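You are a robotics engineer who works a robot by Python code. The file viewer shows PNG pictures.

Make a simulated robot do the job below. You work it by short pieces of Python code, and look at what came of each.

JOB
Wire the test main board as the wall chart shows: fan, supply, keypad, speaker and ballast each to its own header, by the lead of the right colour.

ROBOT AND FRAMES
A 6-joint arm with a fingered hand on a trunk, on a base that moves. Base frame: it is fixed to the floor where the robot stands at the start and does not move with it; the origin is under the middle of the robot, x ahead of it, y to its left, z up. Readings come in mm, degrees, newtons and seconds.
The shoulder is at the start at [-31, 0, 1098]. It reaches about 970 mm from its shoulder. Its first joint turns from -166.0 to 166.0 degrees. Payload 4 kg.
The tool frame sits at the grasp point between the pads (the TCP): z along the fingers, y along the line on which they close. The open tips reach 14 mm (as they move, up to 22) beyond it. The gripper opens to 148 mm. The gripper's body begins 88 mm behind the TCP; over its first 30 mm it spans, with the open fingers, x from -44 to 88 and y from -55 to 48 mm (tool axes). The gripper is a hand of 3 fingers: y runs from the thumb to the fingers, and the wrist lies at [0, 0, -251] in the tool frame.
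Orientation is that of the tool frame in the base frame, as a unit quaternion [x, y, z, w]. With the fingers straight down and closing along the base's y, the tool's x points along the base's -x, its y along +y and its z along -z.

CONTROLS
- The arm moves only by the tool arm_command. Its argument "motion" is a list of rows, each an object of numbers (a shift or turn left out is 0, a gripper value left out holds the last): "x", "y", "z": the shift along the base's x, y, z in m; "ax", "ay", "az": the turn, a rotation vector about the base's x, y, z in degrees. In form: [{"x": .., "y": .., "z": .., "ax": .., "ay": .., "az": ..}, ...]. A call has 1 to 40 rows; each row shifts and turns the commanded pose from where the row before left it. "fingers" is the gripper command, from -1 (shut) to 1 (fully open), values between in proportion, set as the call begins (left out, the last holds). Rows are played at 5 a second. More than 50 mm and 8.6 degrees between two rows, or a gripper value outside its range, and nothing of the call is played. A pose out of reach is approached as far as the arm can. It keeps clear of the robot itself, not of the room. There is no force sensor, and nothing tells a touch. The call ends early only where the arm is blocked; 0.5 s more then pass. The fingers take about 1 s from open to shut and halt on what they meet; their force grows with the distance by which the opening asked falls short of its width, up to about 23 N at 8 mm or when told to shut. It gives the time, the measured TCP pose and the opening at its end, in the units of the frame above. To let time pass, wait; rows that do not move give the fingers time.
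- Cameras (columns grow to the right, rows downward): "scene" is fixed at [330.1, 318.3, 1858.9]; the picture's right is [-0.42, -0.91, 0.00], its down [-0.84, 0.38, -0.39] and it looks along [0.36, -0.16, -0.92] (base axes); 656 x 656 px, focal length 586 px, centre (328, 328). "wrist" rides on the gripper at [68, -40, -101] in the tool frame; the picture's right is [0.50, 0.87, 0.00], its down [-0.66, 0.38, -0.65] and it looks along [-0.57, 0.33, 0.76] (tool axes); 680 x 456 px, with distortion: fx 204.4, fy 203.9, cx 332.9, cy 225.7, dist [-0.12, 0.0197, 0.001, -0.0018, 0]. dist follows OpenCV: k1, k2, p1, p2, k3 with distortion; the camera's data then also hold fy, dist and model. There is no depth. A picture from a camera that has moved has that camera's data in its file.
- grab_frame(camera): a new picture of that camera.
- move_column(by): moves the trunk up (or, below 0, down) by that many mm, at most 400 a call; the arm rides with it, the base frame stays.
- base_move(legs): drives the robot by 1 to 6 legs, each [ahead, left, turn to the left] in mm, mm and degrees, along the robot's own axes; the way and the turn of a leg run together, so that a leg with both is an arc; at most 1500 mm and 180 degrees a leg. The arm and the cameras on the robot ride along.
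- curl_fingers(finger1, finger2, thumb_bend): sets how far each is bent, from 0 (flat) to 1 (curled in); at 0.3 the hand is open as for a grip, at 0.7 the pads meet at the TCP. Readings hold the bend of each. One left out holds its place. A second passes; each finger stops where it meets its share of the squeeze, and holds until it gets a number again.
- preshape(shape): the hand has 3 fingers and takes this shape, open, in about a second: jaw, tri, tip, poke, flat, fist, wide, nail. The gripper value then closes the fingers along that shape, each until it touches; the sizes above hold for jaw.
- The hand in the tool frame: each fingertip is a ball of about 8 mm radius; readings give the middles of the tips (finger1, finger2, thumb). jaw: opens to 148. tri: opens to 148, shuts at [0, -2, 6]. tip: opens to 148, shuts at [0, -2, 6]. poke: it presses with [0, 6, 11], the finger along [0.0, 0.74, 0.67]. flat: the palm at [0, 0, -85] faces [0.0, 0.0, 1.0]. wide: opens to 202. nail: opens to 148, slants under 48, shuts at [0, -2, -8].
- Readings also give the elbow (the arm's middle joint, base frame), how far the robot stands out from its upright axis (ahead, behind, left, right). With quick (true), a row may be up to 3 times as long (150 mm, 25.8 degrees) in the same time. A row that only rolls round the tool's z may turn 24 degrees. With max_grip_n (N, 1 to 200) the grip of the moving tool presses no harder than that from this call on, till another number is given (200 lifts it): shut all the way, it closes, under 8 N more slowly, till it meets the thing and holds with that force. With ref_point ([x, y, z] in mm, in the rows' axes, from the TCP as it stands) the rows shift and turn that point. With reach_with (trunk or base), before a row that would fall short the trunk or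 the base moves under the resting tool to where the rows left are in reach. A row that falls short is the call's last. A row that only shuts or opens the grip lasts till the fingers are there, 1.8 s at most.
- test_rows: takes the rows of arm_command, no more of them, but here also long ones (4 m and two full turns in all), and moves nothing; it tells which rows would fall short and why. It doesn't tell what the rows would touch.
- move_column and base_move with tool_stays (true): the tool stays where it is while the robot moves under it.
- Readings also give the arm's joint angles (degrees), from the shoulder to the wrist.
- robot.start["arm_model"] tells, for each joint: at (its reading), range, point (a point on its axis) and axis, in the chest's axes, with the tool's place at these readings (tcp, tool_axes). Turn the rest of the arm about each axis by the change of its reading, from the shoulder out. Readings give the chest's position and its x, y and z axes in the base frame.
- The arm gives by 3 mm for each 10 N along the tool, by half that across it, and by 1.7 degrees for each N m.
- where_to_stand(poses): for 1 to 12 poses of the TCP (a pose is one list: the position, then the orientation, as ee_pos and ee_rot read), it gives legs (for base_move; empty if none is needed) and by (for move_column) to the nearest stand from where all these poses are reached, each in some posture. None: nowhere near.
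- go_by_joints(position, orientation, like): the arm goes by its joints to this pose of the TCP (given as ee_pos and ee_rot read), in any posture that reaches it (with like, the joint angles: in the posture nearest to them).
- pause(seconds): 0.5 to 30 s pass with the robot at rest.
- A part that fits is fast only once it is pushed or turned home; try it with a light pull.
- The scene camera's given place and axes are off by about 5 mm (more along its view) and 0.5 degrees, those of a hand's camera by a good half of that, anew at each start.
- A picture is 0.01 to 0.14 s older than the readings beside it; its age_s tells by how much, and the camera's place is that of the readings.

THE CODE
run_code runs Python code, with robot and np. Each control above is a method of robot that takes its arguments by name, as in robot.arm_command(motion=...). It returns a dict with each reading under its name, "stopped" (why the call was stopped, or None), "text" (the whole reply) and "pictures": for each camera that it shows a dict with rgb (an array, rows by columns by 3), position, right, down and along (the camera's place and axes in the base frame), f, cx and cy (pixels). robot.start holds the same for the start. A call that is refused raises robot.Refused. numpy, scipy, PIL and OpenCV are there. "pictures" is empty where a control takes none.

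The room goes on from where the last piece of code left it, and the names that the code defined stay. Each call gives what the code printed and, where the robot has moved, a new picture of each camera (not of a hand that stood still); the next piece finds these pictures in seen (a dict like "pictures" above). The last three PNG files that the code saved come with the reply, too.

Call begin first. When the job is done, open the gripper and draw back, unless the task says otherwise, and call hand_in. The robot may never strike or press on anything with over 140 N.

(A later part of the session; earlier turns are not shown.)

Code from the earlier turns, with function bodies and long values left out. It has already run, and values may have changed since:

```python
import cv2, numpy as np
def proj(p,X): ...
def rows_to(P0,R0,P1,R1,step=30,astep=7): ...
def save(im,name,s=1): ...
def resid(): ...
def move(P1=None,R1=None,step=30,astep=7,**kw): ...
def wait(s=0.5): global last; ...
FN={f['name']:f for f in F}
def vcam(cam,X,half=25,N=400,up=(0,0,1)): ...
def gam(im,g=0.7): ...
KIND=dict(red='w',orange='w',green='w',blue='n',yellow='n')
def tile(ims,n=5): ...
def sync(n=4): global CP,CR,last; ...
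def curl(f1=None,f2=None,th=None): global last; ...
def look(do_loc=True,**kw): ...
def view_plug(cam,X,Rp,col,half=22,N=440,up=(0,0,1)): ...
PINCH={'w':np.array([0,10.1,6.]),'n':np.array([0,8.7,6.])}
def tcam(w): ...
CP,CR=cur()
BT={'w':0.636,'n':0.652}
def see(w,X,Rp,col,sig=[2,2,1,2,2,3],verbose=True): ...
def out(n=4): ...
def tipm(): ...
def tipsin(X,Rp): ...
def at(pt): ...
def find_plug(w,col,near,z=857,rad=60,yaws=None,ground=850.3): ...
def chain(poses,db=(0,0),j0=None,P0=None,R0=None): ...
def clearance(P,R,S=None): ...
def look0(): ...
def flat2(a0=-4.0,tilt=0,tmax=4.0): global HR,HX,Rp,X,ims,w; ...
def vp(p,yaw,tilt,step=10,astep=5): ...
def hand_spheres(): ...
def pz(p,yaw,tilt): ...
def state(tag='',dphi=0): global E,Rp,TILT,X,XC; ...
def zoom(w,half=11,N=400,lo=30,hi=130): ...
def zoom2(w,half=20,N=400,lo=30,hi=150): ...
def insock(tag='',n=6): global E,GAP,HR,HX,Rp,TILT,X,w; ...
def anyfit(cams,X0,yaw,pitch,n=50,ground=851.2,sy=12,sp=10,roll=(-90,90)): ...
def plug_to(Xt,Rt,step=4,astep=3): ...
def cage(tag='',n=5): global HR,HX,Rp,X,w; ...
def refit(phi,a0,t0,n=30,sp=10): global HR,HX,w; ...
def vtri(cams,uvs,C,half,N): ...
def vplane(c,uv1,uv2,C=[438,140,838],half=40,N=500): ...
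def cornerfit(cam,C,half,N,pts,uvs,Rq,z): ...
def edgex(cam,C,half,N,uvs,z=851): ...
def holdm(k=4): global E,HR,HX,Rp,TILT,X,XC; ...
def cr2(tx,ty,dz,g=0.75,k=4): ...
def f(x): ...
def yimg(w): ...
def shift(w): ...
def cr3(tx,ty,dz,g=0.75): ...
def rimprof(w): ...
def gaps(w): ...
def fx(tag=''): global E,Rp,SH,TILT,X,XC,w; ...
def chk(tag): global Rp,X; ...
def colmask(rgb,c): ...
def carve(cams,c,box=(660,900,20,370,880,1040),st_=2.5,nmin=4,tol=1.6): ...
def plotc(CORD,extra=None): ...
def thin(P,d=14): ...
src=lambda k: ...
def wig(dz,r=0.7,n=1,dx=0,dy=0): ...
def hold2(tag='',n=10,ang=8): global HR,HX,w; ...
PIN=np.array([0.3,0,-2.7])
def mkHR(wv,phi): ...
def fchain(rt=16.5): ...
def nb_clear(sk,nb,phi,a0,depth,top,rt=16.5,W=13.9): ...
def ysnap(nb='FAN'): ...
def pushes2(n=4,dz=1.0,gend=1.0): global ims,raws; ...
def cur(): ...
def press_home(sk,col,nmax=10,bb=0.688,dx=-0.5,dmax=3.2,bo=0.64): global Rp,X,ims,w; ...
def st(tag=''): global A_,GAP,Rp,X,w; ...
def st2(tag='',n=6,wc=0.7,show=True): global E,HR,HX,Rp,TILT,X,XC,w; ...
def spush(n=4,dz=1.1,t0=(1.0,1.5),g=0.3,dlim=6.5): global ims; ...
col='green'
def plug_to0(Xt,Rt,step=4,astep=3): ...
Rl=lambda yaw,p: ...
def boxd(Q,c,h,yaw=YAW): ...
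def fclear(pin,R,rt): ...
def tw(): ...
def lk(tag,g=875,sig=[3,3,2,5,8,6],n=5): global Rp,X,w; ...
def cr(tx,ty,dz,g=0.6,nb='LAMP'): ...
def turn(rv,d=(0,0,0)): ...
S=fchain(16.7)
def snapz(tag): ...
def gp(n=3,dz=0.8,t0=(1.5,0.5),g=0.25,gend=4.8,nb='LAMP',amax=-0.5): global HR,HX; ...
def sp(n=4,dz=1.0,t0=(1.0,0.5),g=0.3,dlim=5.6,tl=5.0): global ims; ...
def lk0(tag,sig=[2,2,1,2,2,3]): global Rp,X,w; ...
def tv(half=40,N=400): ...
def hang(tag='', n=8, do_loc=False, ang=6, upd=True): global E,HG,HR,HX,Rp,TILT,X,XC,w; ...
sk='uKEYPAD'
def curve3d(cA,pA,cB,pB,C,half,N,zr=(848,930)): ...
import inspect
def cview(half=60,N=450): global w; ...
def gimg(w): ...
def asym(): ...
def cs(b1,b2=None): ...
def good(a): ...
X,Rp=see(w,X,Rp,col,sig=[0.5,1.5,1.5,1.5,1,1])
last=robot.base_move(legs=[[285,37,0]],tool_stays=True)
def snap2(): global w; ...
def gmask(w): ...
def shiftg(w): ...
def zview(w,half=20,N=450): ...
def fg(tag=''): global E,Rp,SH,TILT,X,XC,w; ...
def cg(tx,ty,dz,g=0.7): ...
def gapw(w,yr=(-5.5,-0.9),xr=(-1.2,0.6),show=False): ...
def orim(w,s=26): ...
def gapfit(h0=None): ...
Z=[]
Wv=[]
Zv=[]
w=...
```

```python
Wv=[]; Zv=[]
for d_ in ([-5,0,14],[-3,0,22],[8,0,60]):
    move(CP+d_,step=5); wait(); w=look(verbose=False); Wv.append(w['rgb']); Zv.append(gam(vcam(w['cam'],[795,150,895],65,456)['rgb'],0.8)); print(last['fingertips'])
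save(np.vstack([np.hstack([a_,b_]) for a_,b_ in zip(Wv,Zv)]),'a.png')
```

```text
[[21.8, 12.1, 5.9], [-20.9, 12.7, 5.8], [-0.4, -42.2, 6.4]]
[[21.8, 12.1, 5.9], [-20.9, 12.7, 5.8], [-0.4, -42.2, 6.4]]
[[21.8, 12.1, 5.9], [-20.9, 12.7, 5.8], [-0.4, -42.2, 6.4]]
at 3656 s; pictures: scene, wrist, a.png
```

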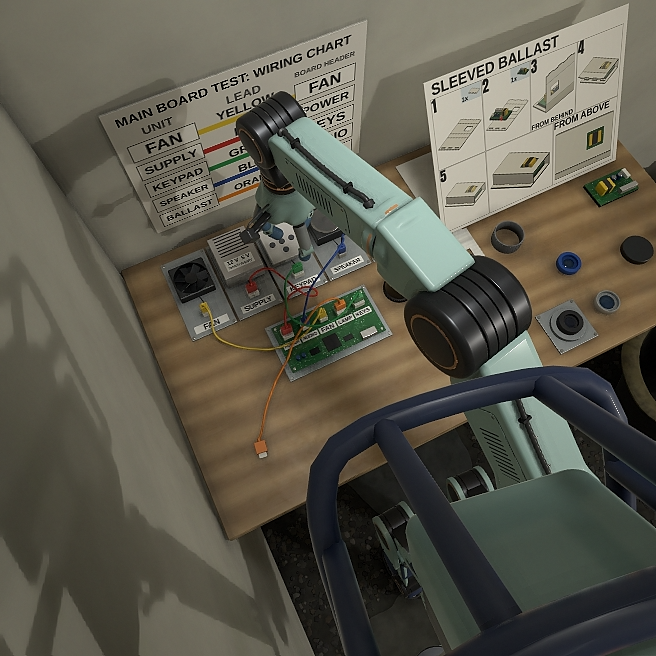

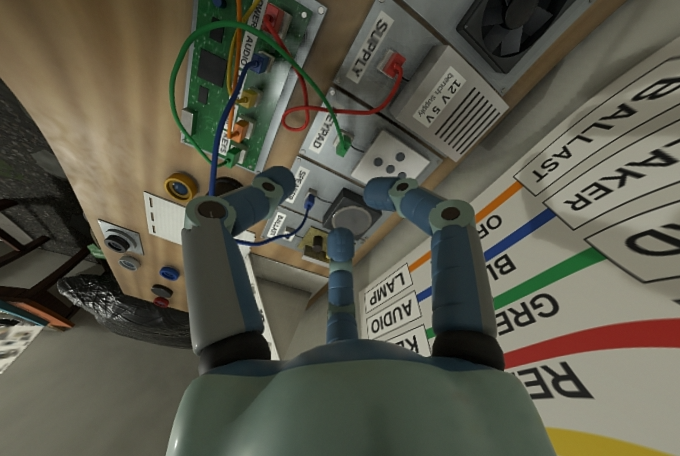

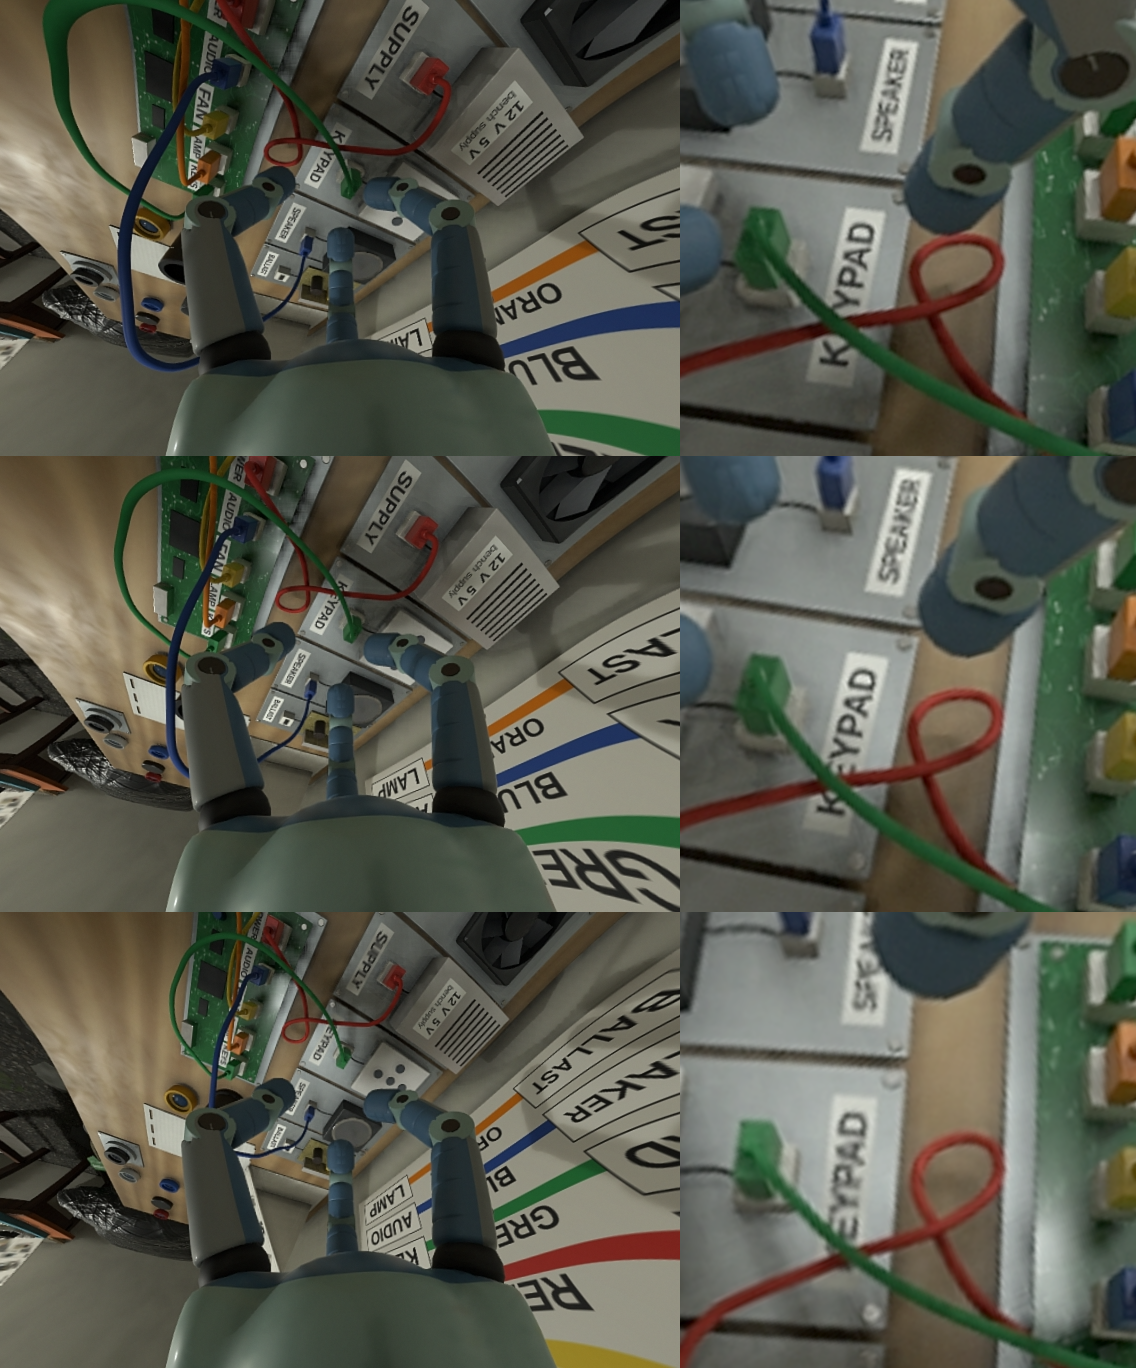

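```python
PP=PINCH['w'].copy(); cams=[]; Wv=[]
vp((840,155,1075),182,0,step=15); curl(0.612,0.612,0.55)
for a in [((770,60,1075),200,-10),((680,0,1040),230,-20),((620,80,1000),200,-25),((600,170,980),170,-25),((640,260,1000),150,-20)]:
    P,R=pz(*a); t=robot.test_rows(motion=rows_to(CP,CR,P,R,30,7))['text']; c=clearance(P,R)
    if 'every row' not in t or min(c.values())<30: print(a,t[:150],c); continue
    vp(*a,step=20,astep=7); wait(); w=look(verbose=False); cams.append(w['cam']); Wv.append(w['rgb']); print(w['nf'])
s=robot.grab_frame(camera='scene')['pictures']['scene']
save(tile(Wv,2),'a.png')
```

```text
2
1
4
2
0
at 3669 s; pictures: scene, wrist, a.png
```

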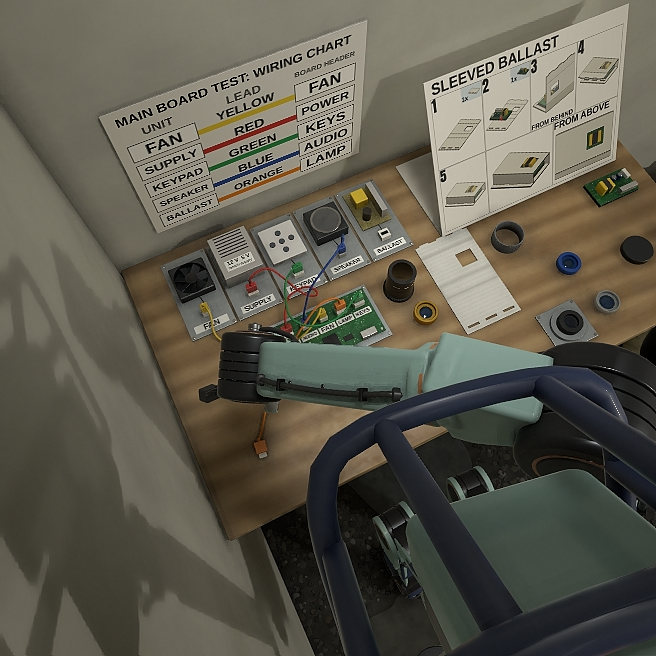

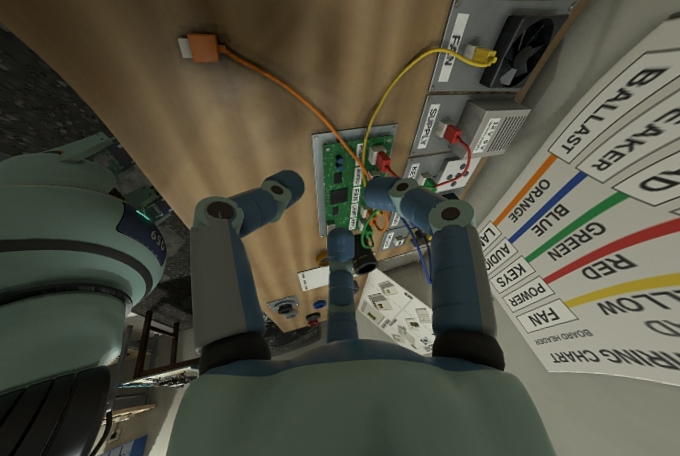

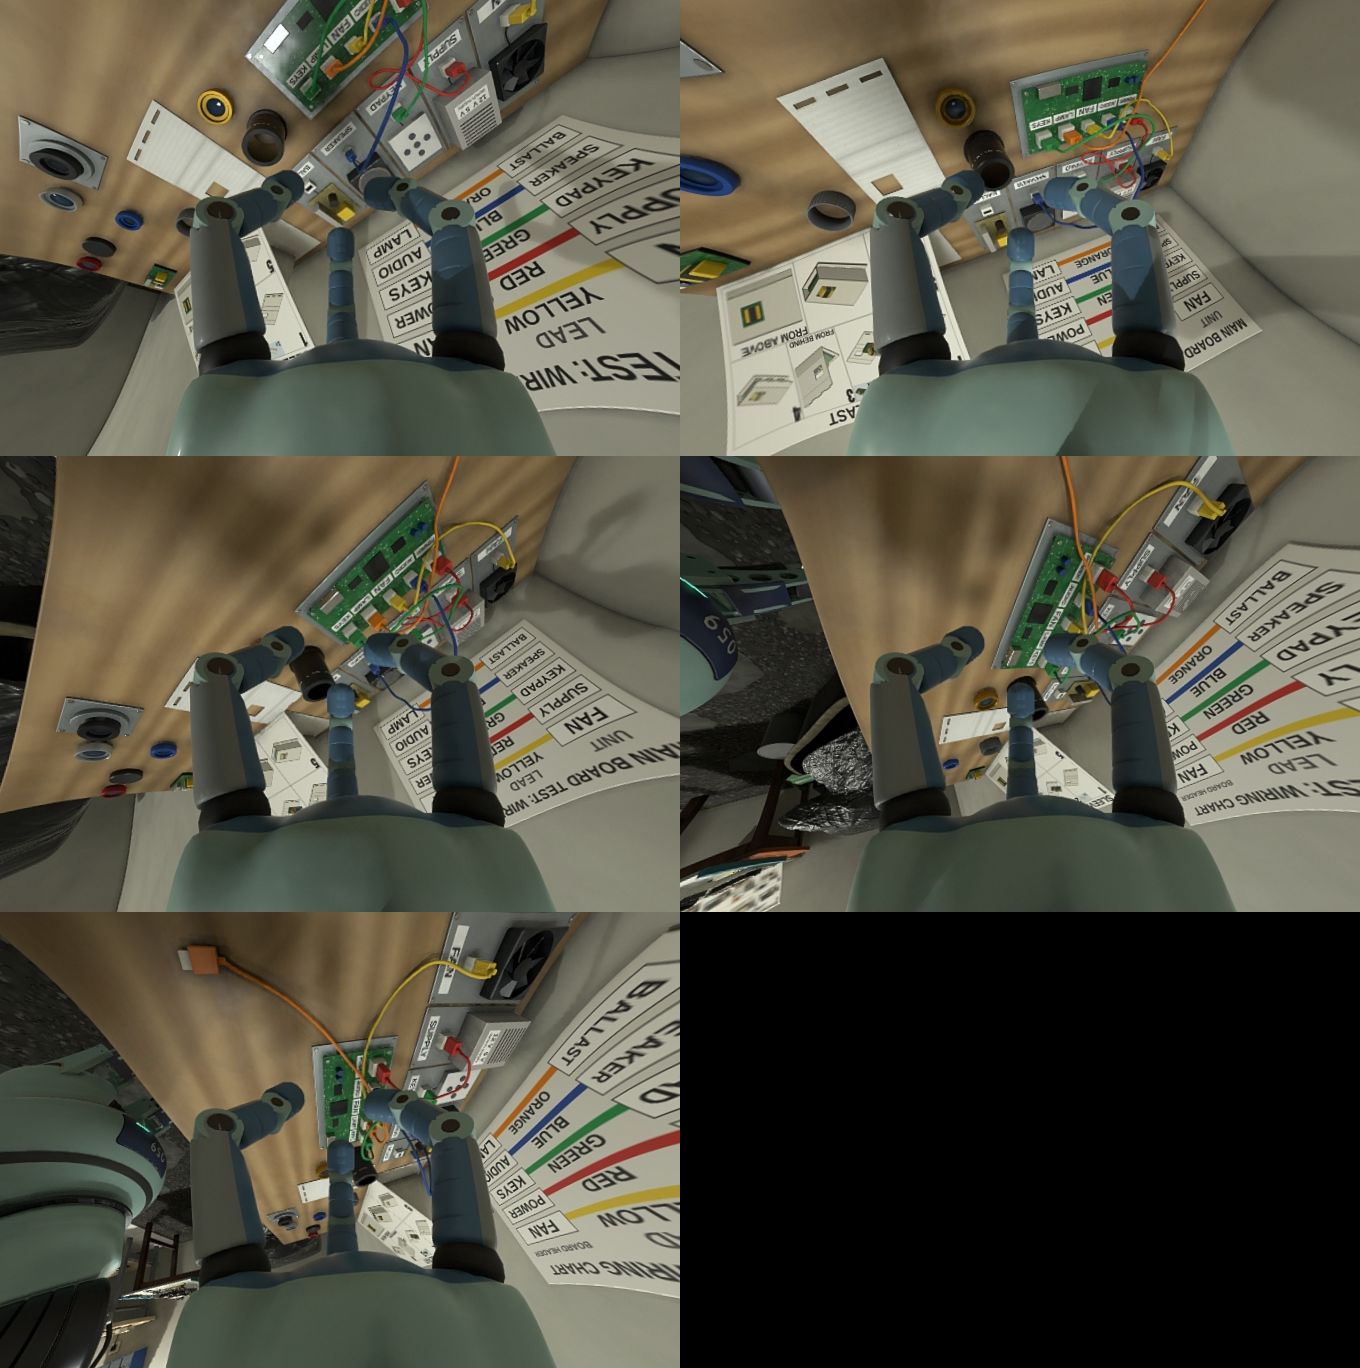

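```python
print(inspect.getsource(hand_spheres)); print(last['fingertips'])
S=hand_spheres(); print(S.round(0).astype(int).tolist())
PPs=PP.copy(); PP=np.array([0,6.8,6.5])
for tl in (-4,0,4,10,15):
    c=clearance(*pz((847.5,-35.1,878),182.15,tl)); print(tl,{k:round(v,1) for k,v in c.items()})
PP=PPs
w=look(verbose=False); col='orange'; sk='uBALLAST'; KIND['orange']='w'; b=BT['w']
X,Rp=find_plug(w,col,(563,335),rad=30,yaws=[170,185,200])
save(view_plug(w['cam'],X,Rp,col,60,500),'a.png')
```

```text
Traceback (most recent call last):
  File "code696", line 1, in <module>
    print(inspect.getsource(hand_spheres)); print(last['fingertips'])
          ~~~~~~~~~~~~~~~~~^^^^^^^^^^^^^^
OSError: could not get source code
at 3669 s; pictures: none, as the robot has not moved
```

```python
print(last['fingertips'])
S=hand_spheres(); print(S.round(0).astype(int).tolist())
PPs=PP.copy(); PP=np.array([0,6.8,6.5])
for tl in (-4,0,4,10,15):
    c=clearance(*pz((847.5,-35.1,878),182.15,tl)); print(tl,{k:round(v,1) for k,v in c.items()})
PP=PPs
w=look(verbose=False); col='orange'; sk='uBALLAST'; KIND['orange']='w'; b=BT['w']
X,Rp=find_plug(w,col,(563,335),rad=30,yaws=[170,185,200])
v=vcam(tcam(w),[0,-45,-30],70,600,(0,0,-1)); o=gam(v['rgb'],0.8).copy()
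for s_ in S:
    if s_[1]<-20 and s_[2]>-100:
        u=proj(v,s_[None,:3])[0]; cv2.circle(o,(int(u[0]),int(u[1])),int(s_[3]*v['f']/np.linalg.norm(s_[:3]-v['position'])),(255,255,0),1)
save(view_plug(w['cam'],X,Rp,col,60,500),'a.png'); save(o,'b.png')
```

```text
[[21.8, 12.1, 5.9], [-20.9, 12.7, 5.8], [0.7, -35.6, 5.6]]
[[75, -48, -106, 17], [55, -35, -120, 14], [0, 0, -115, 54], [0, 0, -170, 50], [0, 0, -251, 62], [22, 12, 6, 8], [26, 14, -2, 8], [29, 16, -10, 9], [38, 22, -24, 9], [47, 27, -38, 10], [42, 24, -54, 10], [38, 22, -72, 10], [-21, 13, 6, 8], [-25, 15, -2, 8], [-29, 17, -10, 9], [-38, 22, -24, 9], [-47, 27, -38, 10], [-42, 24, -54, 10], [-37, 22, -72, 10], [1, -36, 6, 8], [1, -39, -2, 8], [1, -42, -10, 9], [0, -50, -24, 9], [0, -59, -38, 10], [0, -52, -54, 10], [0, -45, -72, 10]]
-4 {'wall': np.float64(404.3), 'back': np.float64(117.3), 'tube': np.float64(15.6), 'ring': np.float64(98.3), 'supply': np.float64(192.1), 'sign': np.float64(37.0)}
0 {'wall': np.float64(404.3), 'back': np.float64(100.9), 'tube': np.float64(18.0), 'ring': np.float64(103.0), 'supply': np.float64(191.8), 'sign': np.float64(37.6)}
4 {'wall': np.float64(404.3), 'back': np.float64(82.9), 'tube': np.float64(21.0), 'ring': np.float64(108.0), 'supply': np.float64(191.4), 'sign': np.float64(38.3)}
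10 {'wall': np.float64(404.3), 'back': np.float64(56.0), 'tube': np.float64(26.9), 'ring': np.float64(115.4), 'supply': np.float64(190.9), 'sign': np.float64(39.3)}
15 {'wall': np.float64(404.3), 'back': np.float64(33.9), 'tube': np.float64(32.6), 'ring': np.float64(118.4), 'supply': np.float64(190.5), 'sign': np.float64(40.2)}
multi [557.  341.2 855.7] [174.1  -2.1  -0.7] (84, 104) lowest 850.4
at 3669 s; pictures: a.png, b.png
```

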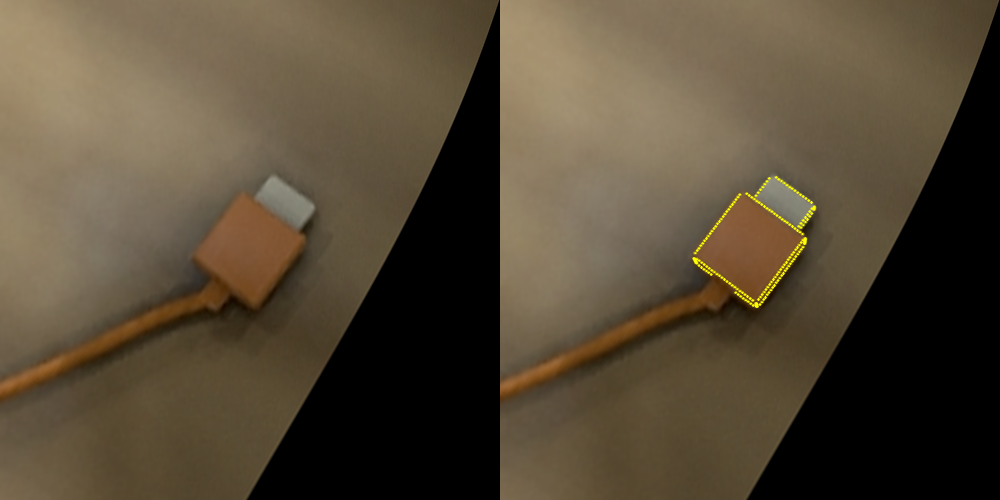

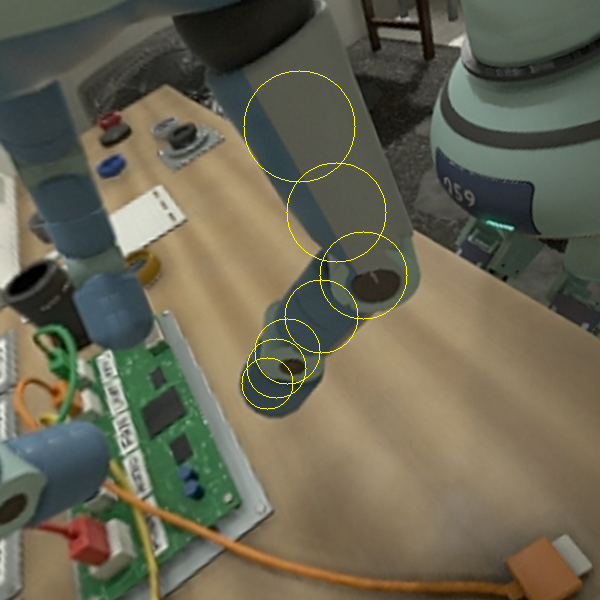

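```python
vp((570,290,990),174,0,step=20,astep=7)
last=robot.base_move(legs=[[-185,0,0]],tool_stays=True); print(last['robot x, y, heading'],last['stopped'],last['joint angles'])
last=robot.move_column(by=-60,tool_stays=True); print(last['stopped'],last['chest position']); sync(2); DLAST=np.zeros(6); wait()
curl(b-0.022,b-0.022,0.6)
chain([('over',pz((557,335,900),174,0)),('pick',pz((557,341,859),174,0)),('mid',pz((490,230,865),180,0)),('edge',pz((408,118,868),182,-8))])
vp((555,325,900),174,0,step=12); wait(); w=look(srch=6)
X,Rp=find_plug(w,col,(557,341),rad=30,yaws=[165,175,185])
save(view_plug(w['cam'],X,Rp,col,40,500),'a.png')
```

```text
[68.9, 21.8, 1.0] None [-28.3, 27.3, 0.0, 71.9, -5.0, 71.4, 36.6]
None [1.5, 17.8, 986.1]
sync [556.5 292.2 991.4] [0.4 1.  0.8]
over           [-33.  30.   0.  71.  -7.  70.  42.] e0.0 wall 16
pick           [-33.  33.   0.  73.  -7.  65.  43.] e0.0 wall 10
mid            [-26.  15.   0. 101.  -6.  53.  31.] e0.0 wall 124
edge           [-17.  -4.   0. 130. -10.  36.  23.] e0.0 ring 227
loc [ 0.19  0.9  -1.06  0.02  0.02  0.02] inl 1 / 1 med 0.01
multi [556.1 343.3 854.7] [173.9  -0.    0.2] (85, 97) lowest 849.9
at 3682 s; pictures: scene, wrist, a.png
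```

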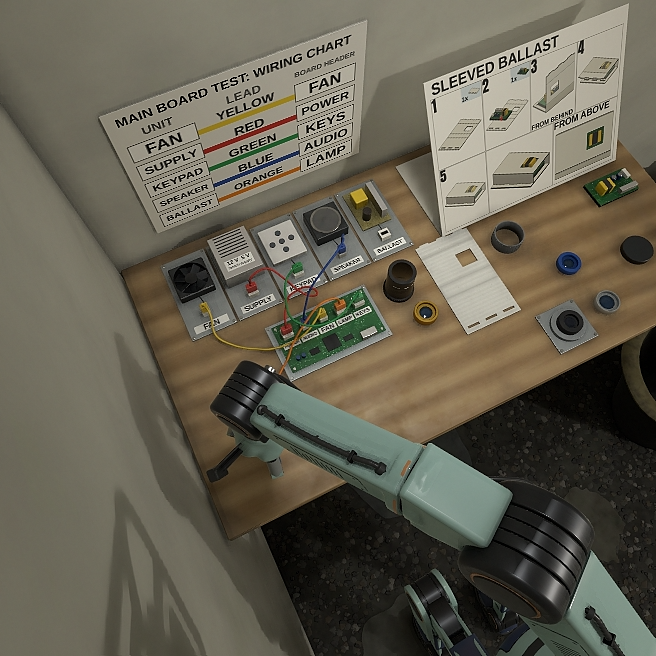

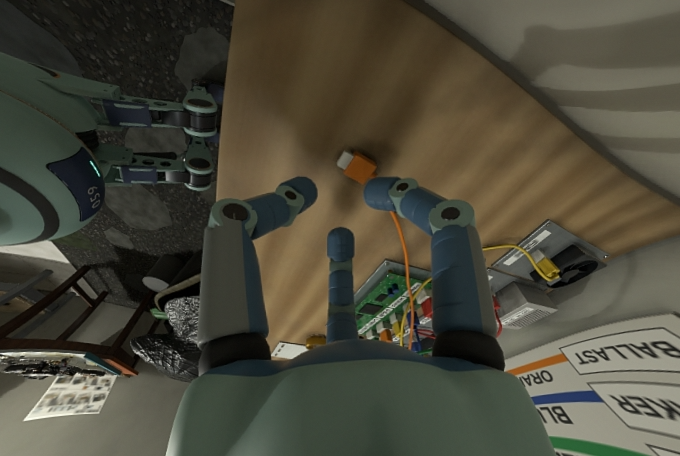

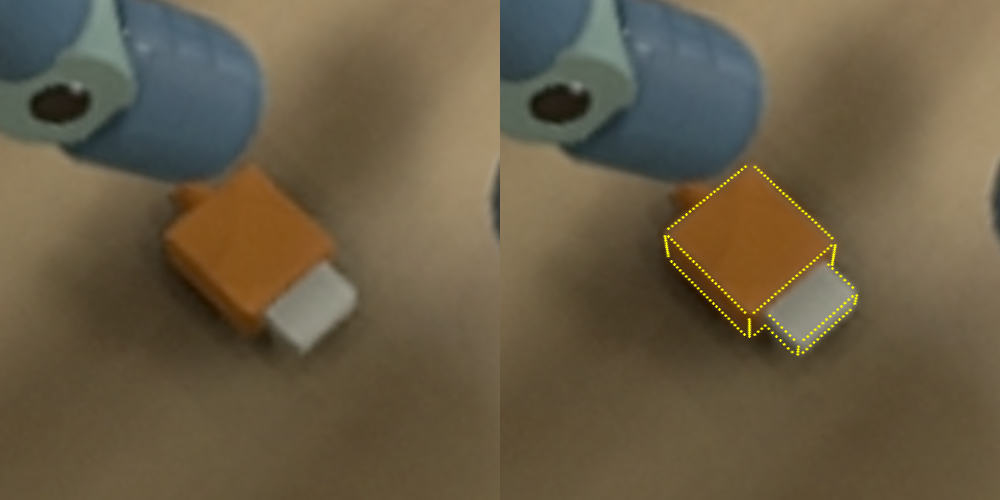

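```python
curl(0.52,0.52,0.55); wait(); f1=np.array(last['fingertips'][0]); print(last['fingertips'])
PPs=PP.copy(); PP=f1.copy()
st_=X+Rp@[-2,0,0]+[0,21,0]
print(clearance(*pz((st_[0],st_[1],859.5),174,0))['wall'])
vp((st_[0],st_[1],872),174,0,step=6); wait(); w=look0(); X,Rp=see(w,X,Rp,col); print(tipsin(X,Rp))
h=(X[2]+4.6)-at(f1)[2]; move(CP+[0,0,h],step=3); wait(); w=look0(); X,Rp=see(w,X,Rp,col); print(tipsin(X,Rp),resid().round(1))
move(CP+[-6,-38,0],step=3); wait(); move(CP+[0,4,0]); move(CP+[0,0,25],step=6); wait(); w=look0()
PP=PPs; X,Rp=find_plug(w,col,(550,310),rad=35,yaws=range(120,240,15))
save(view_plug(w['cam'],X,Rp,col,50,500),'a.png')
```

```text
[[34.9, 21.2, 5.8], [-35.1, 20.7, 6.4], [0.8, -35.6, 5.2]]
19.763274475805815
  see [555.2 342.8 855.2] [174.2   1.   -0.4] 87 93
[[-1.0, -21.6, 16.7], [-0.3, 48.4, 16.5]]
  see [555.9 342.7 855.6] [174.2   0.9  -1.2] 105 112
[[-0.1, -21.7, 3.7], [0.8, 49.1, 5.1]] [ 1.4 -1.  -0.1  0.3  0.1 -0.1]
multi [554.4 308.6 856.4] [-159.9   -2.4    0.4] (86, 107) lowest 851.2
at 3693 s; pictures: scene, wrist, a.png
```

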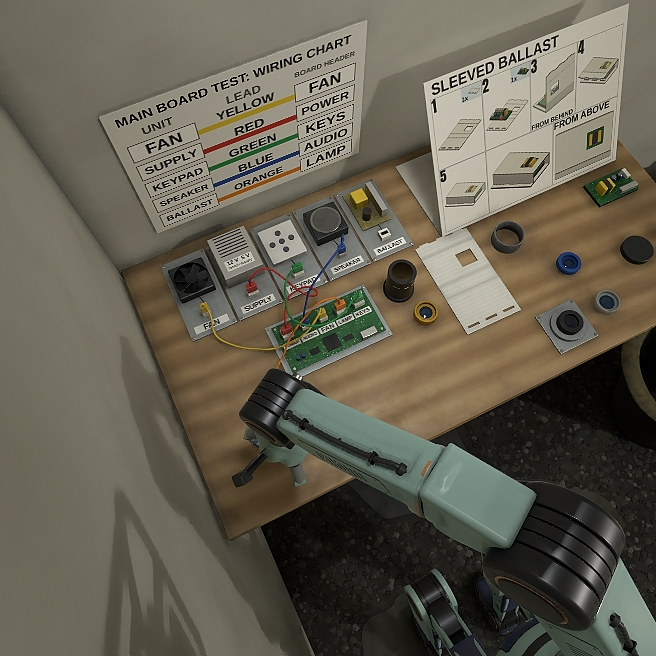

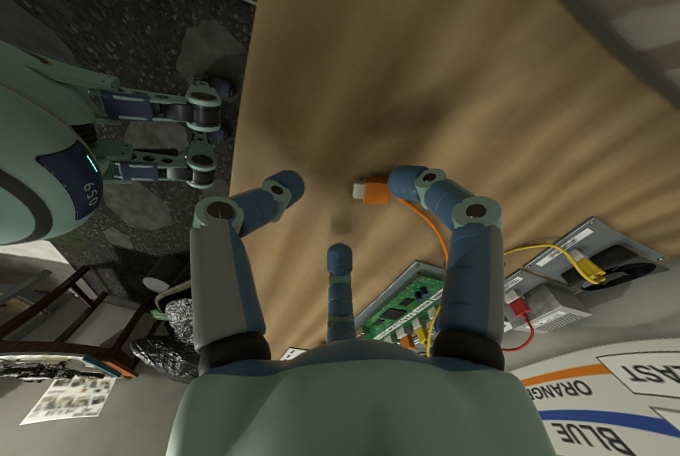

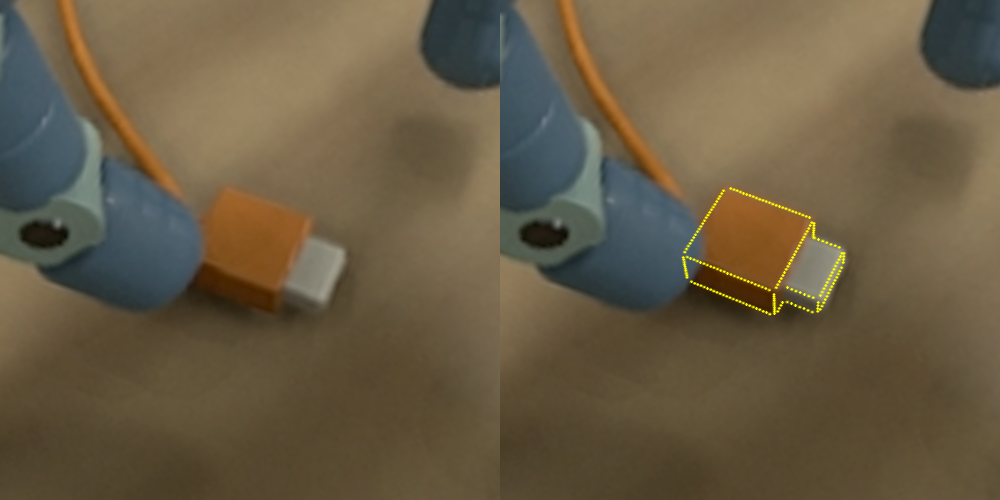

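```python
flat2(-2.0,tmax=4.3); print(clearance(CP,CR)['wall'])
```

```text
see [555.  310.8 856.8] [-158.5   -1.4   -0.1] 70 77
    [[-3.7, -20.1, 15.0], [-1.5, 23.8, 15.9]] [-0.3 -1.5 -1.4]
  see [555.5 310.5 857. ] [-160.3   -2.7   -0.5] 61 80
    [[-3.5, -22.7, 6.6], [-3.8, 21.3, 7.9]] [ 0.2  0.1 -0.7]
  see [554.6 310.4 857.4] [-160.2   -2.9   -1.1] 47 65
    [[-2.3, -19.6, 5.8], [-4.3, 19.9, 5.8]] [[20.1, 10.7, 5.7], [-19.5, 11.5, 6.6]]
  see [553.1 311.1 857.1] [-160.1   -2.1   -1.6] 56 63
    [[-3.6, -18.6, 5.1], [-5.5, 21.0, 5.4]] [[20.1, 10.7, 5.7], [-19.5, 11.5, 6.6]] [ 1.7 -0.5  1. ]
  see [553.4 310.5 857. ] [-159.4   -1.7   -2.1] 65 78
    [[-3.8, -20.0, 4.1], [-5.3, 19.6, 4.7]] [[20.1, 10.7, 5.7], [-19.5, 11.5, 6.6]] [ 1.3 -0.4  0.6]
  see [553.5 310.2 856.8] [-159.    -1.3   -1.8] 73 84
    [[-3.9, -20.1, 3.4], [-5.2, 19.5, 3.8]] [[20.1, 10.7, 5.7], [-19.5, 11.5, 6.6]] [2.2 1.7 0.1]
70.51839174424816
at 3703 s; pictures: scene, wrist, b.png
```

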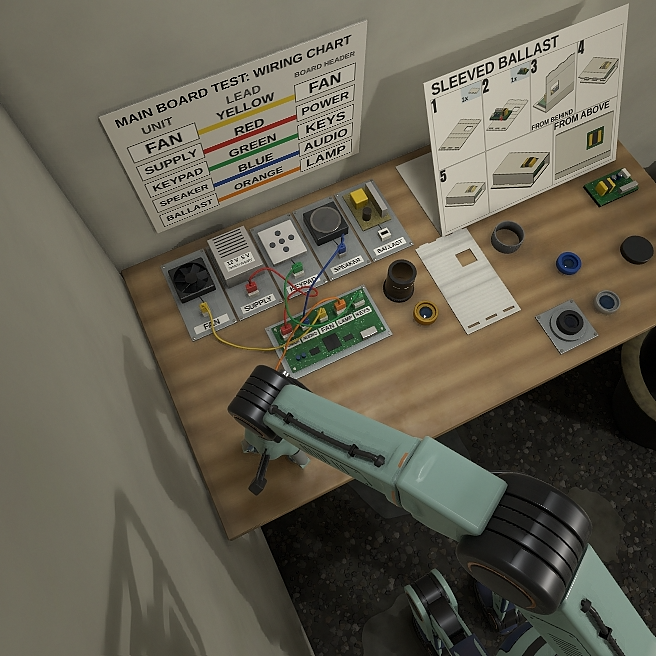

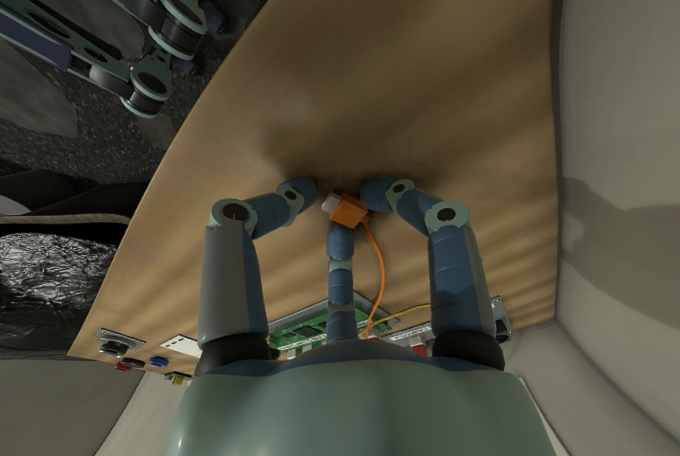

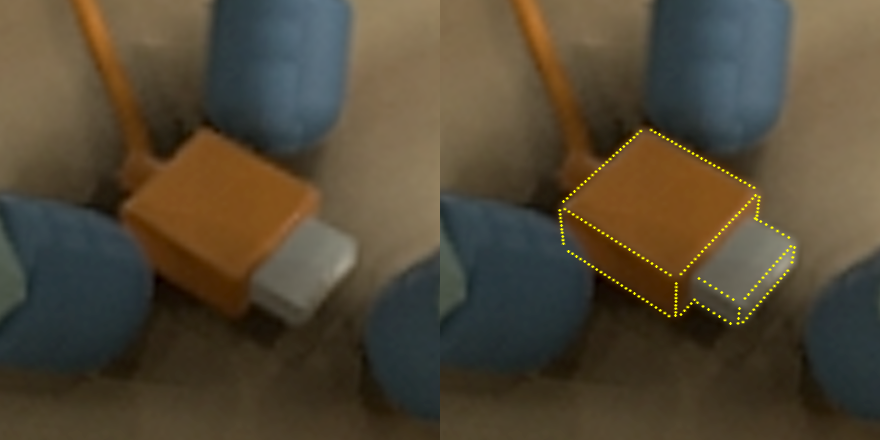

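```python
ims=[];raws=[]
curl(b+0.013,b+0.013); wait(); print(last['fingertips'])
move(CP+[0,0,4],step=2); wait(); PP=tipm(); w=look0(); PIN[:]=[-3,0,3.5]; HX,HR=w['TR'].T@(X+[0,0,4]-w['TP']),w['TR'].T@Rp
hold2('lifted',n=4,ang=4)
z0=at(PP)[2]; print(z0)
if abs(last['fingertips'][0][0]-last['fingertips'][1][0])>31.5:
    for a in [((505,245,z0+1),188,0),((475,170,z0+1),184,0),((462,125,z0+2),182,-3)]:
        vp(*a,step=7,astep=3); wait(); hold2(str(a),n=3,ang=4)
out(4)
```

```text
[[16.7, 10.1, 5.8], [-16.6, 10.5, 5.8], [0.4, -27.2, 5.5]]
lifted phi 1.6 w [-1.    0.02  0.02] tips [[-4.1, -16.0, 4.3], [-3.8, 17.3, 4.9]] inl 58 X [553.3 310.7 860. ] [-157.2    1.6   -1.1] [[16.7, 10.1, 5.8], [-16.6, 10.5, 5.8]] d [0. 0. 0.]
864.6919627110003
((505, 245, np.float64(865.6919627110003)), 188, 0) phi 1.1 w [-1.   -0.    0.01] tips [[-3.6, -16.0, 4.6], [-4.1, 17.3, 4.9]] inl 71 X [501.1 245.2 860.9] [-172.2    1.1   -0.6] [[16.7, 10.1, 5.8], [-16.6, 10.5, 5.8]] d [0. 0. 0.]
((475, 170, np.float64(865.6919627110003)), 184, 0) phi -1.1 w [-0.97  0.25  0.01] tips [[-2.3, -14.1, 10.4], [5.8, 17.7, 9.9]] inl 67 X [474.2 171.6 855.7] [-161.6   -1.1   -0.4] [[15.9, 8.6, 5.4], [-16.9, 8.6, 6.0]] d [0. 0. 0.]
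((462, 125, np.float64(866.6919627110003)), 182, -3) phi -1.1 w [-0.97  0.25  0.02] tips [[-3.6, -16.3, 9.8], [5.8, 16.5, 10.1]] inl 0 X [462.1 125.6 856.6] [-163.6    1.8   -0.4] [[17.2, 9.6, 5.8], [-16.9, 8.6, 6.0]] d [0. 0. 0.]
at 3714 s; pictures: scene, wrist, a.png
```

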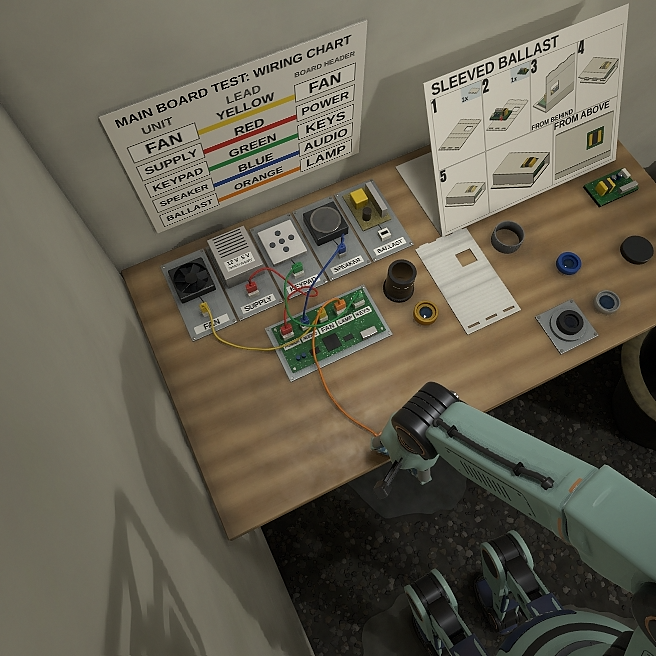

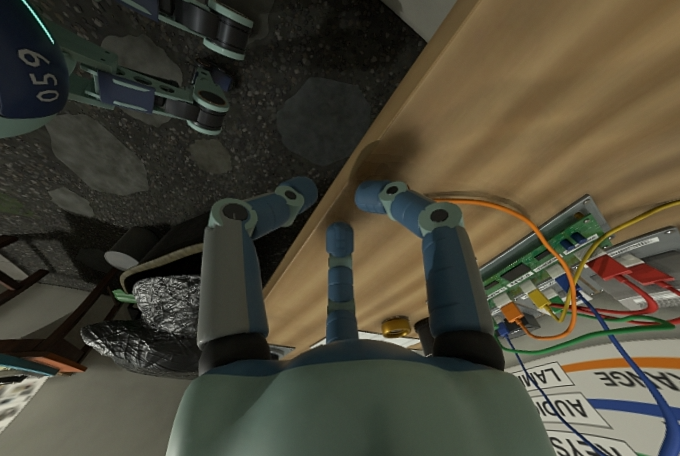

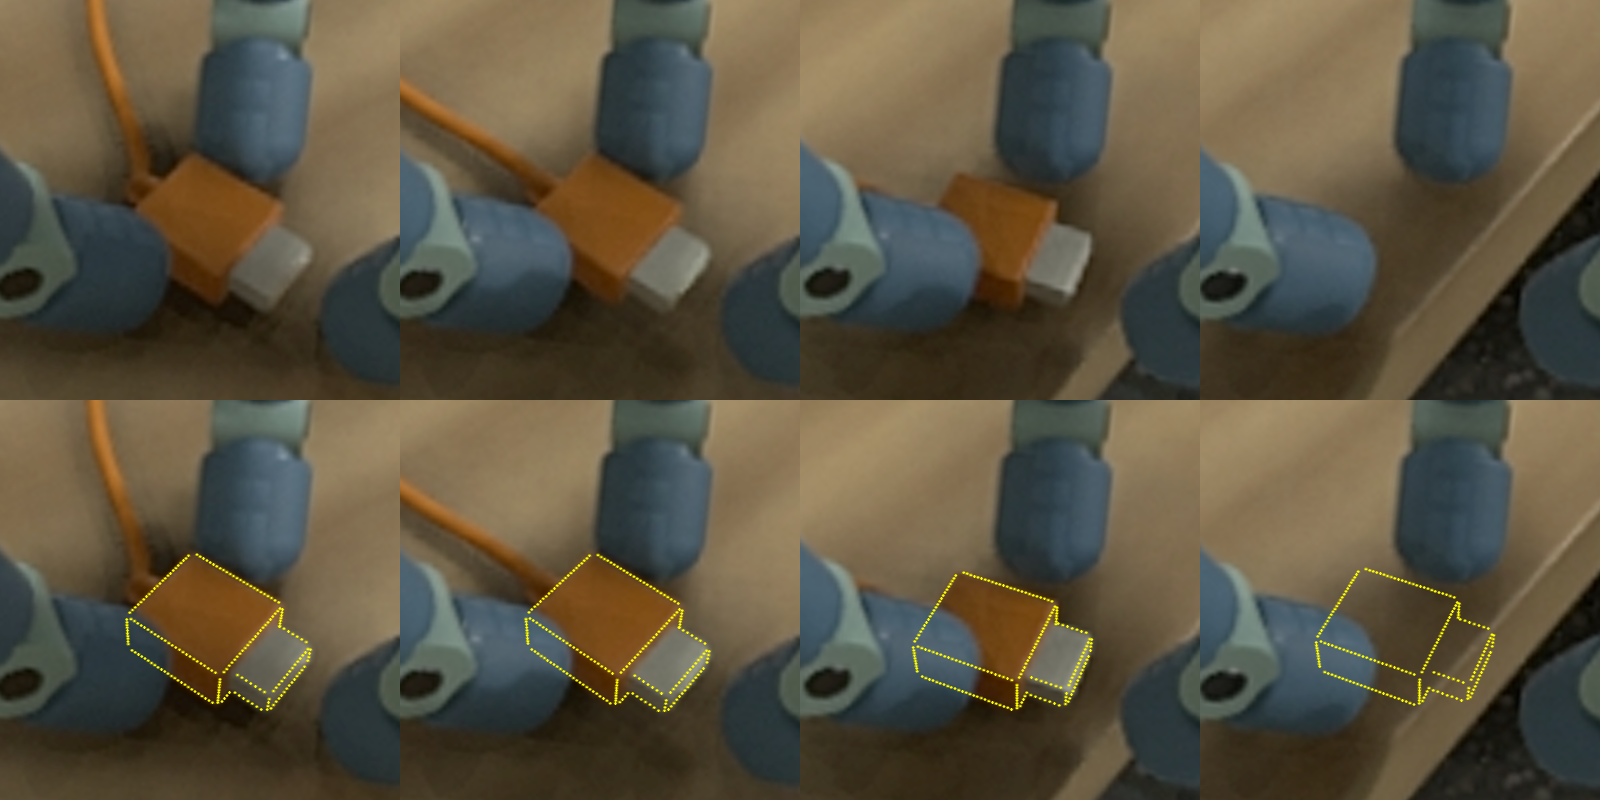

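```python
move(CP+[0,0,28],step=6); curl(b-0.022,b-0.022); PP=PINCH['w'].copy()
vp((468,148,895),190,0,step=8); wait(); w=look0()
X,Rp=find_plug(w,col,(472,155),rad=35,yaws=range(160,260,15))
save(view_plug(w['cam'],X,Rp,col,60,550),'a.png')
```

```text
multi [483.2 148.4 855.8] [-152.9   -3.3    0.2] (68, 72) lowest 850.4
at 3719 s; pictures: scene, wrist, a.png
```

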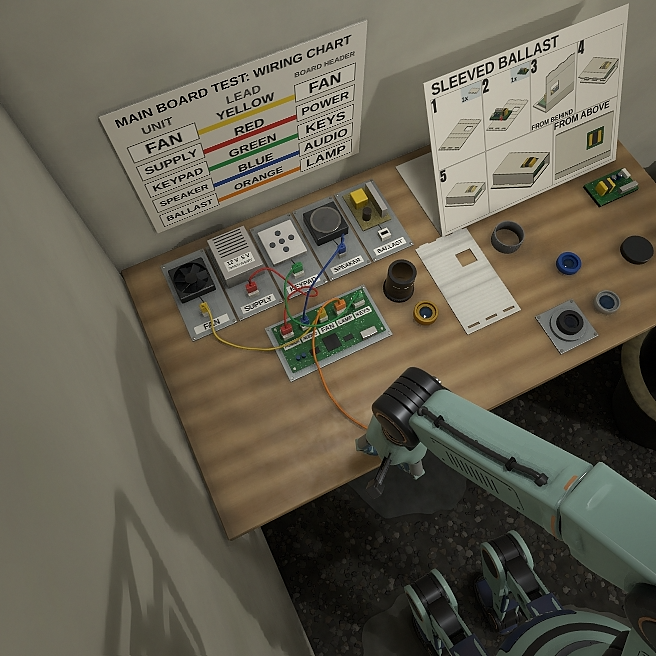

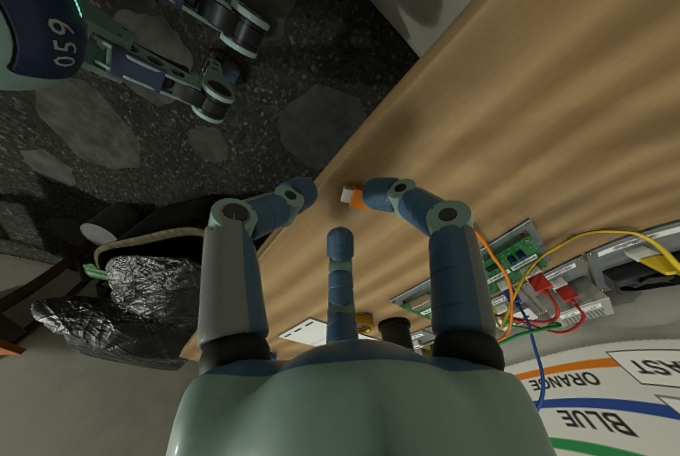

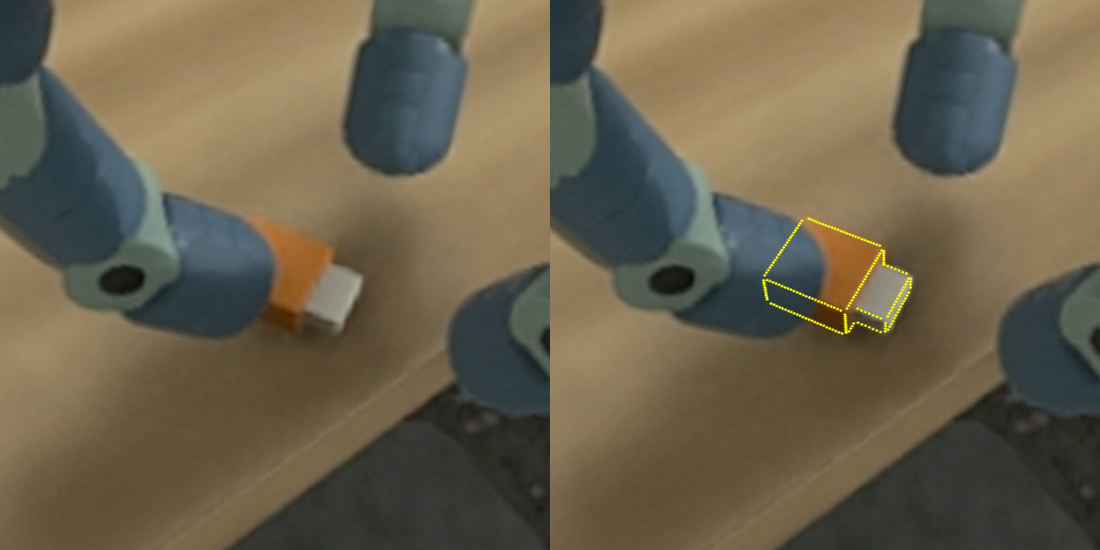

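```python
flat2(-1.5,tmax=3.3)
print([round(t_[2],1) for t_ in tw()],resid().round(1))
```

```text
see [484.7 148.1 856.5] [-153.1   -2.6    1.5] 74 86
    [[-0.5, -21.6, 16.3], [-1.6, 20.2, 15.8]] [-0.6  0.5  0.1]
  see [484.6 148.6 856.5] [-153.4   -3.2    1.1] 67 88
    [[-1.9, -20.5, 8.2], [-3.1, 21.3, 8.0]] [-0.7  0.4  1.4]
  see [485.  147.7 856.3] [-153.8   -2.8   -0.9] 76 92
    [[-1.3, -20.7, 6.3], [-2.5, 18.5, 6.3]] [[19.6, 11.7, 5.8], [-19.6, 12.4, 6.4]]
  see [484.4 147.6 856.2] [-152.7   -1.6   -2.4] 80 97
    [[-2.5, -20.0, 4.9], [-3.0, 19.2, 5.9]] [[19.6, 11.7, 5.8], [-19.6, 12.4, 6.4]] [-0.9  1.7  0.3]
  see [484.5 147.3 856.3] [-152.5   -0.7   -1.8] 71 92
    [[-2.6, -19.9, 4.0], [-2.9, 19.3, 4.7]] [[19.6, 11.7, 5.8], [-19.6, 12.4, 6.4]] [-0.3  0.6 -1.2]
  see [484.5 147.3 855.6] [-152.2   -0.5   -2.2] 70 93
    [[-2.8, -19.8, 3.7], [-2.9, 19.4, 4.6]] [[19.6, 11.7, 5.8], [-19.6, 12.4, 6.4]] [-0.4  0.7 -0.3]
  see [484.1 147.4 855.3] [-152.3   -0.6   -2. ] 77 99
    [[-3.1, -19.3, 3.2], [-3.2, 19.9, 4.0]] [[19.6, 11.7, 5.8], [-19.6, 12.4, 6.4]] [-1.   1.4  0.8]
[859.2, 858.6, 859.5] [-1.   1.4  0.8 -0.3  0.   0.3]
at 3729 s; pictures: scene, wrist, b.png
```

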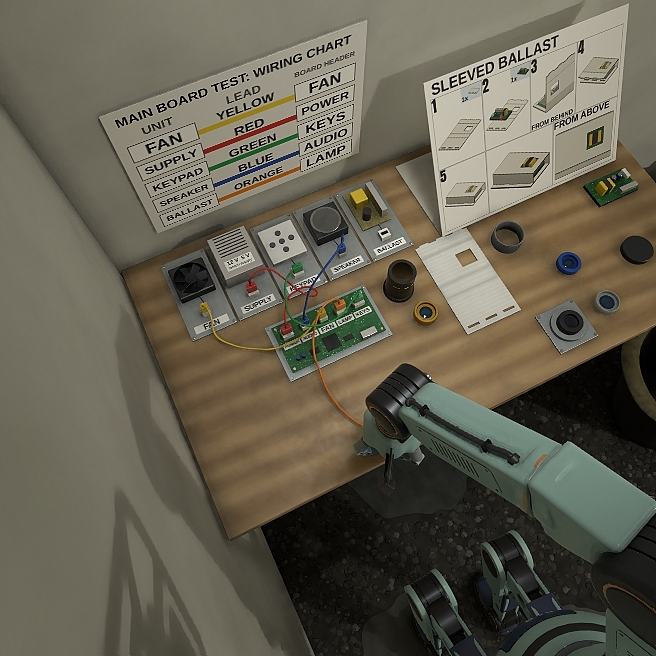

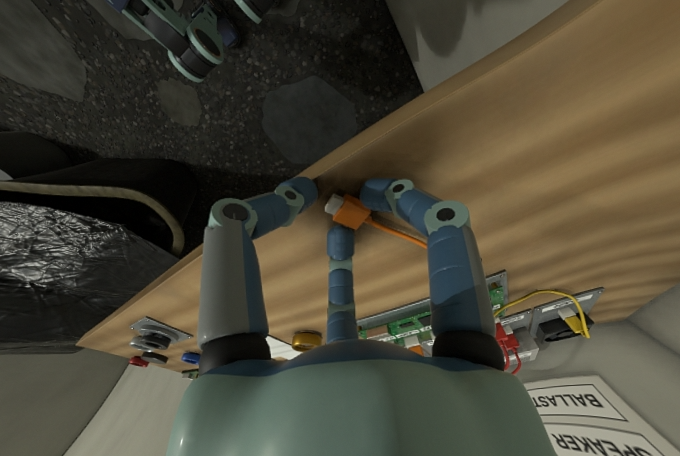

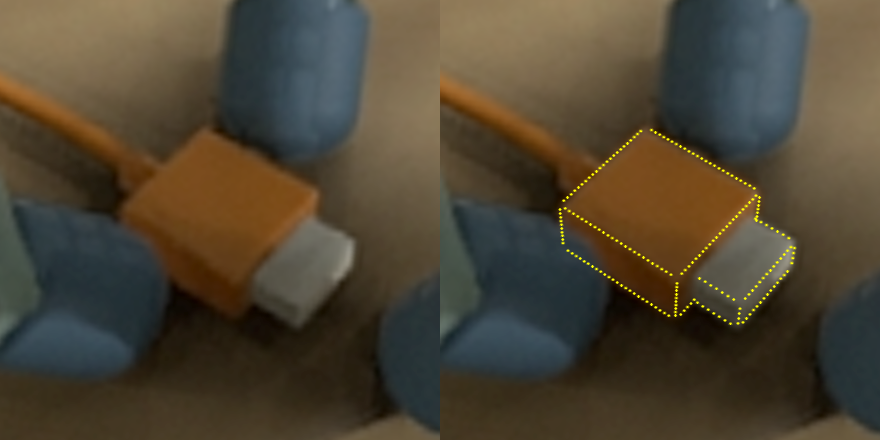

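```python
ims=[];raws=[];Ws=[]
curl(b+0.015,b+0.015); print(last['fingertips'])
move(CP+[0,0,3],step=2); PP=tipm(); wait(); w=look0(); PIN[:]=[-2.5,0,3.6]; HX,HR=w['TR'].T@(X+[0,0,3]-w['TP']),w['TR'].T@Rp
hold2('lifted',n=3,ang=4); z0=at(PP)[2]
for a in [((455,128,z0+1),187,-2),((434,122,z0+1),183,-6),((421,120,z0),182,-9)]:
    if PIN[2]>5.5: break
    vp(*a,step=5,astep=3); wait(); hold2(str(a),n=3,ang=4); Ws.append(gam(vcam(w['cam'],[690,125,905],75,450)['rgb'],0.8))
out(4); save(tile(Ws,3),'b.png')
```

```text
[[14.7, 7.9, 5.6], [-15.7, 8.1, 5.8], [0.4, -27.2, 5.5]]
lifted phi -2.4 w [-1.    0.    0.04] tips [[-0.3, -14.7, 3.1], [-0.2, 16.1, 3.9]] inl 53 X [482.2 147.4 859.3] [-152.8   -2.4   -2.2] [[15.8, 7.5, 5.0], [-15.0, 7.6, 5.4]] d [0. 0. 0.]
((455, 128, np.float64(863.781892422221)), 187, -2) phi -5.3 w [-1.   -0.01  0.06] tips [[0.1, -14.8, 3.0], [-0.0, 16.0, 4.5]] inl 62 X [454.7 128.8 860.1] [-173.    -3.3   -3.6] [[15.8, 7.5, 5.0], [-15.0, 7.6, 5.4]] d [0. 0. 0.]
((434, 122, np.float64(863.781892422221)), 183, -6) phi -3.7 w [-1.   -0.01  0.05] tips [[-0.4, -14.4, 2.6], [-0.7, 16.4, 3.6]] inl 66 X [433.6 123.1 860.7] [-177.3    2.3   -2.6] [[15.8, 7.5, 5.0], [-15.0, 7.6, 5.4]] d [0. 0. 0.]
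((421, 120, np.float64(862.781892422221)), 182, -9) phi -1.9 w [-1.    0.01  0.04] tips [[-0.5, -14.6, 2.8], [-0.3, 16.2, 3.7]] inl 61 X [420.9 120.9 859.5] [-177.5    7.1   -2.3] [[15.8, 7.5, 5.0], [-15.0, 7.6, 5.4]] d [0. 0. 0.]
at 3737 s; pictures: scene, wrist, a.png, b.png
```

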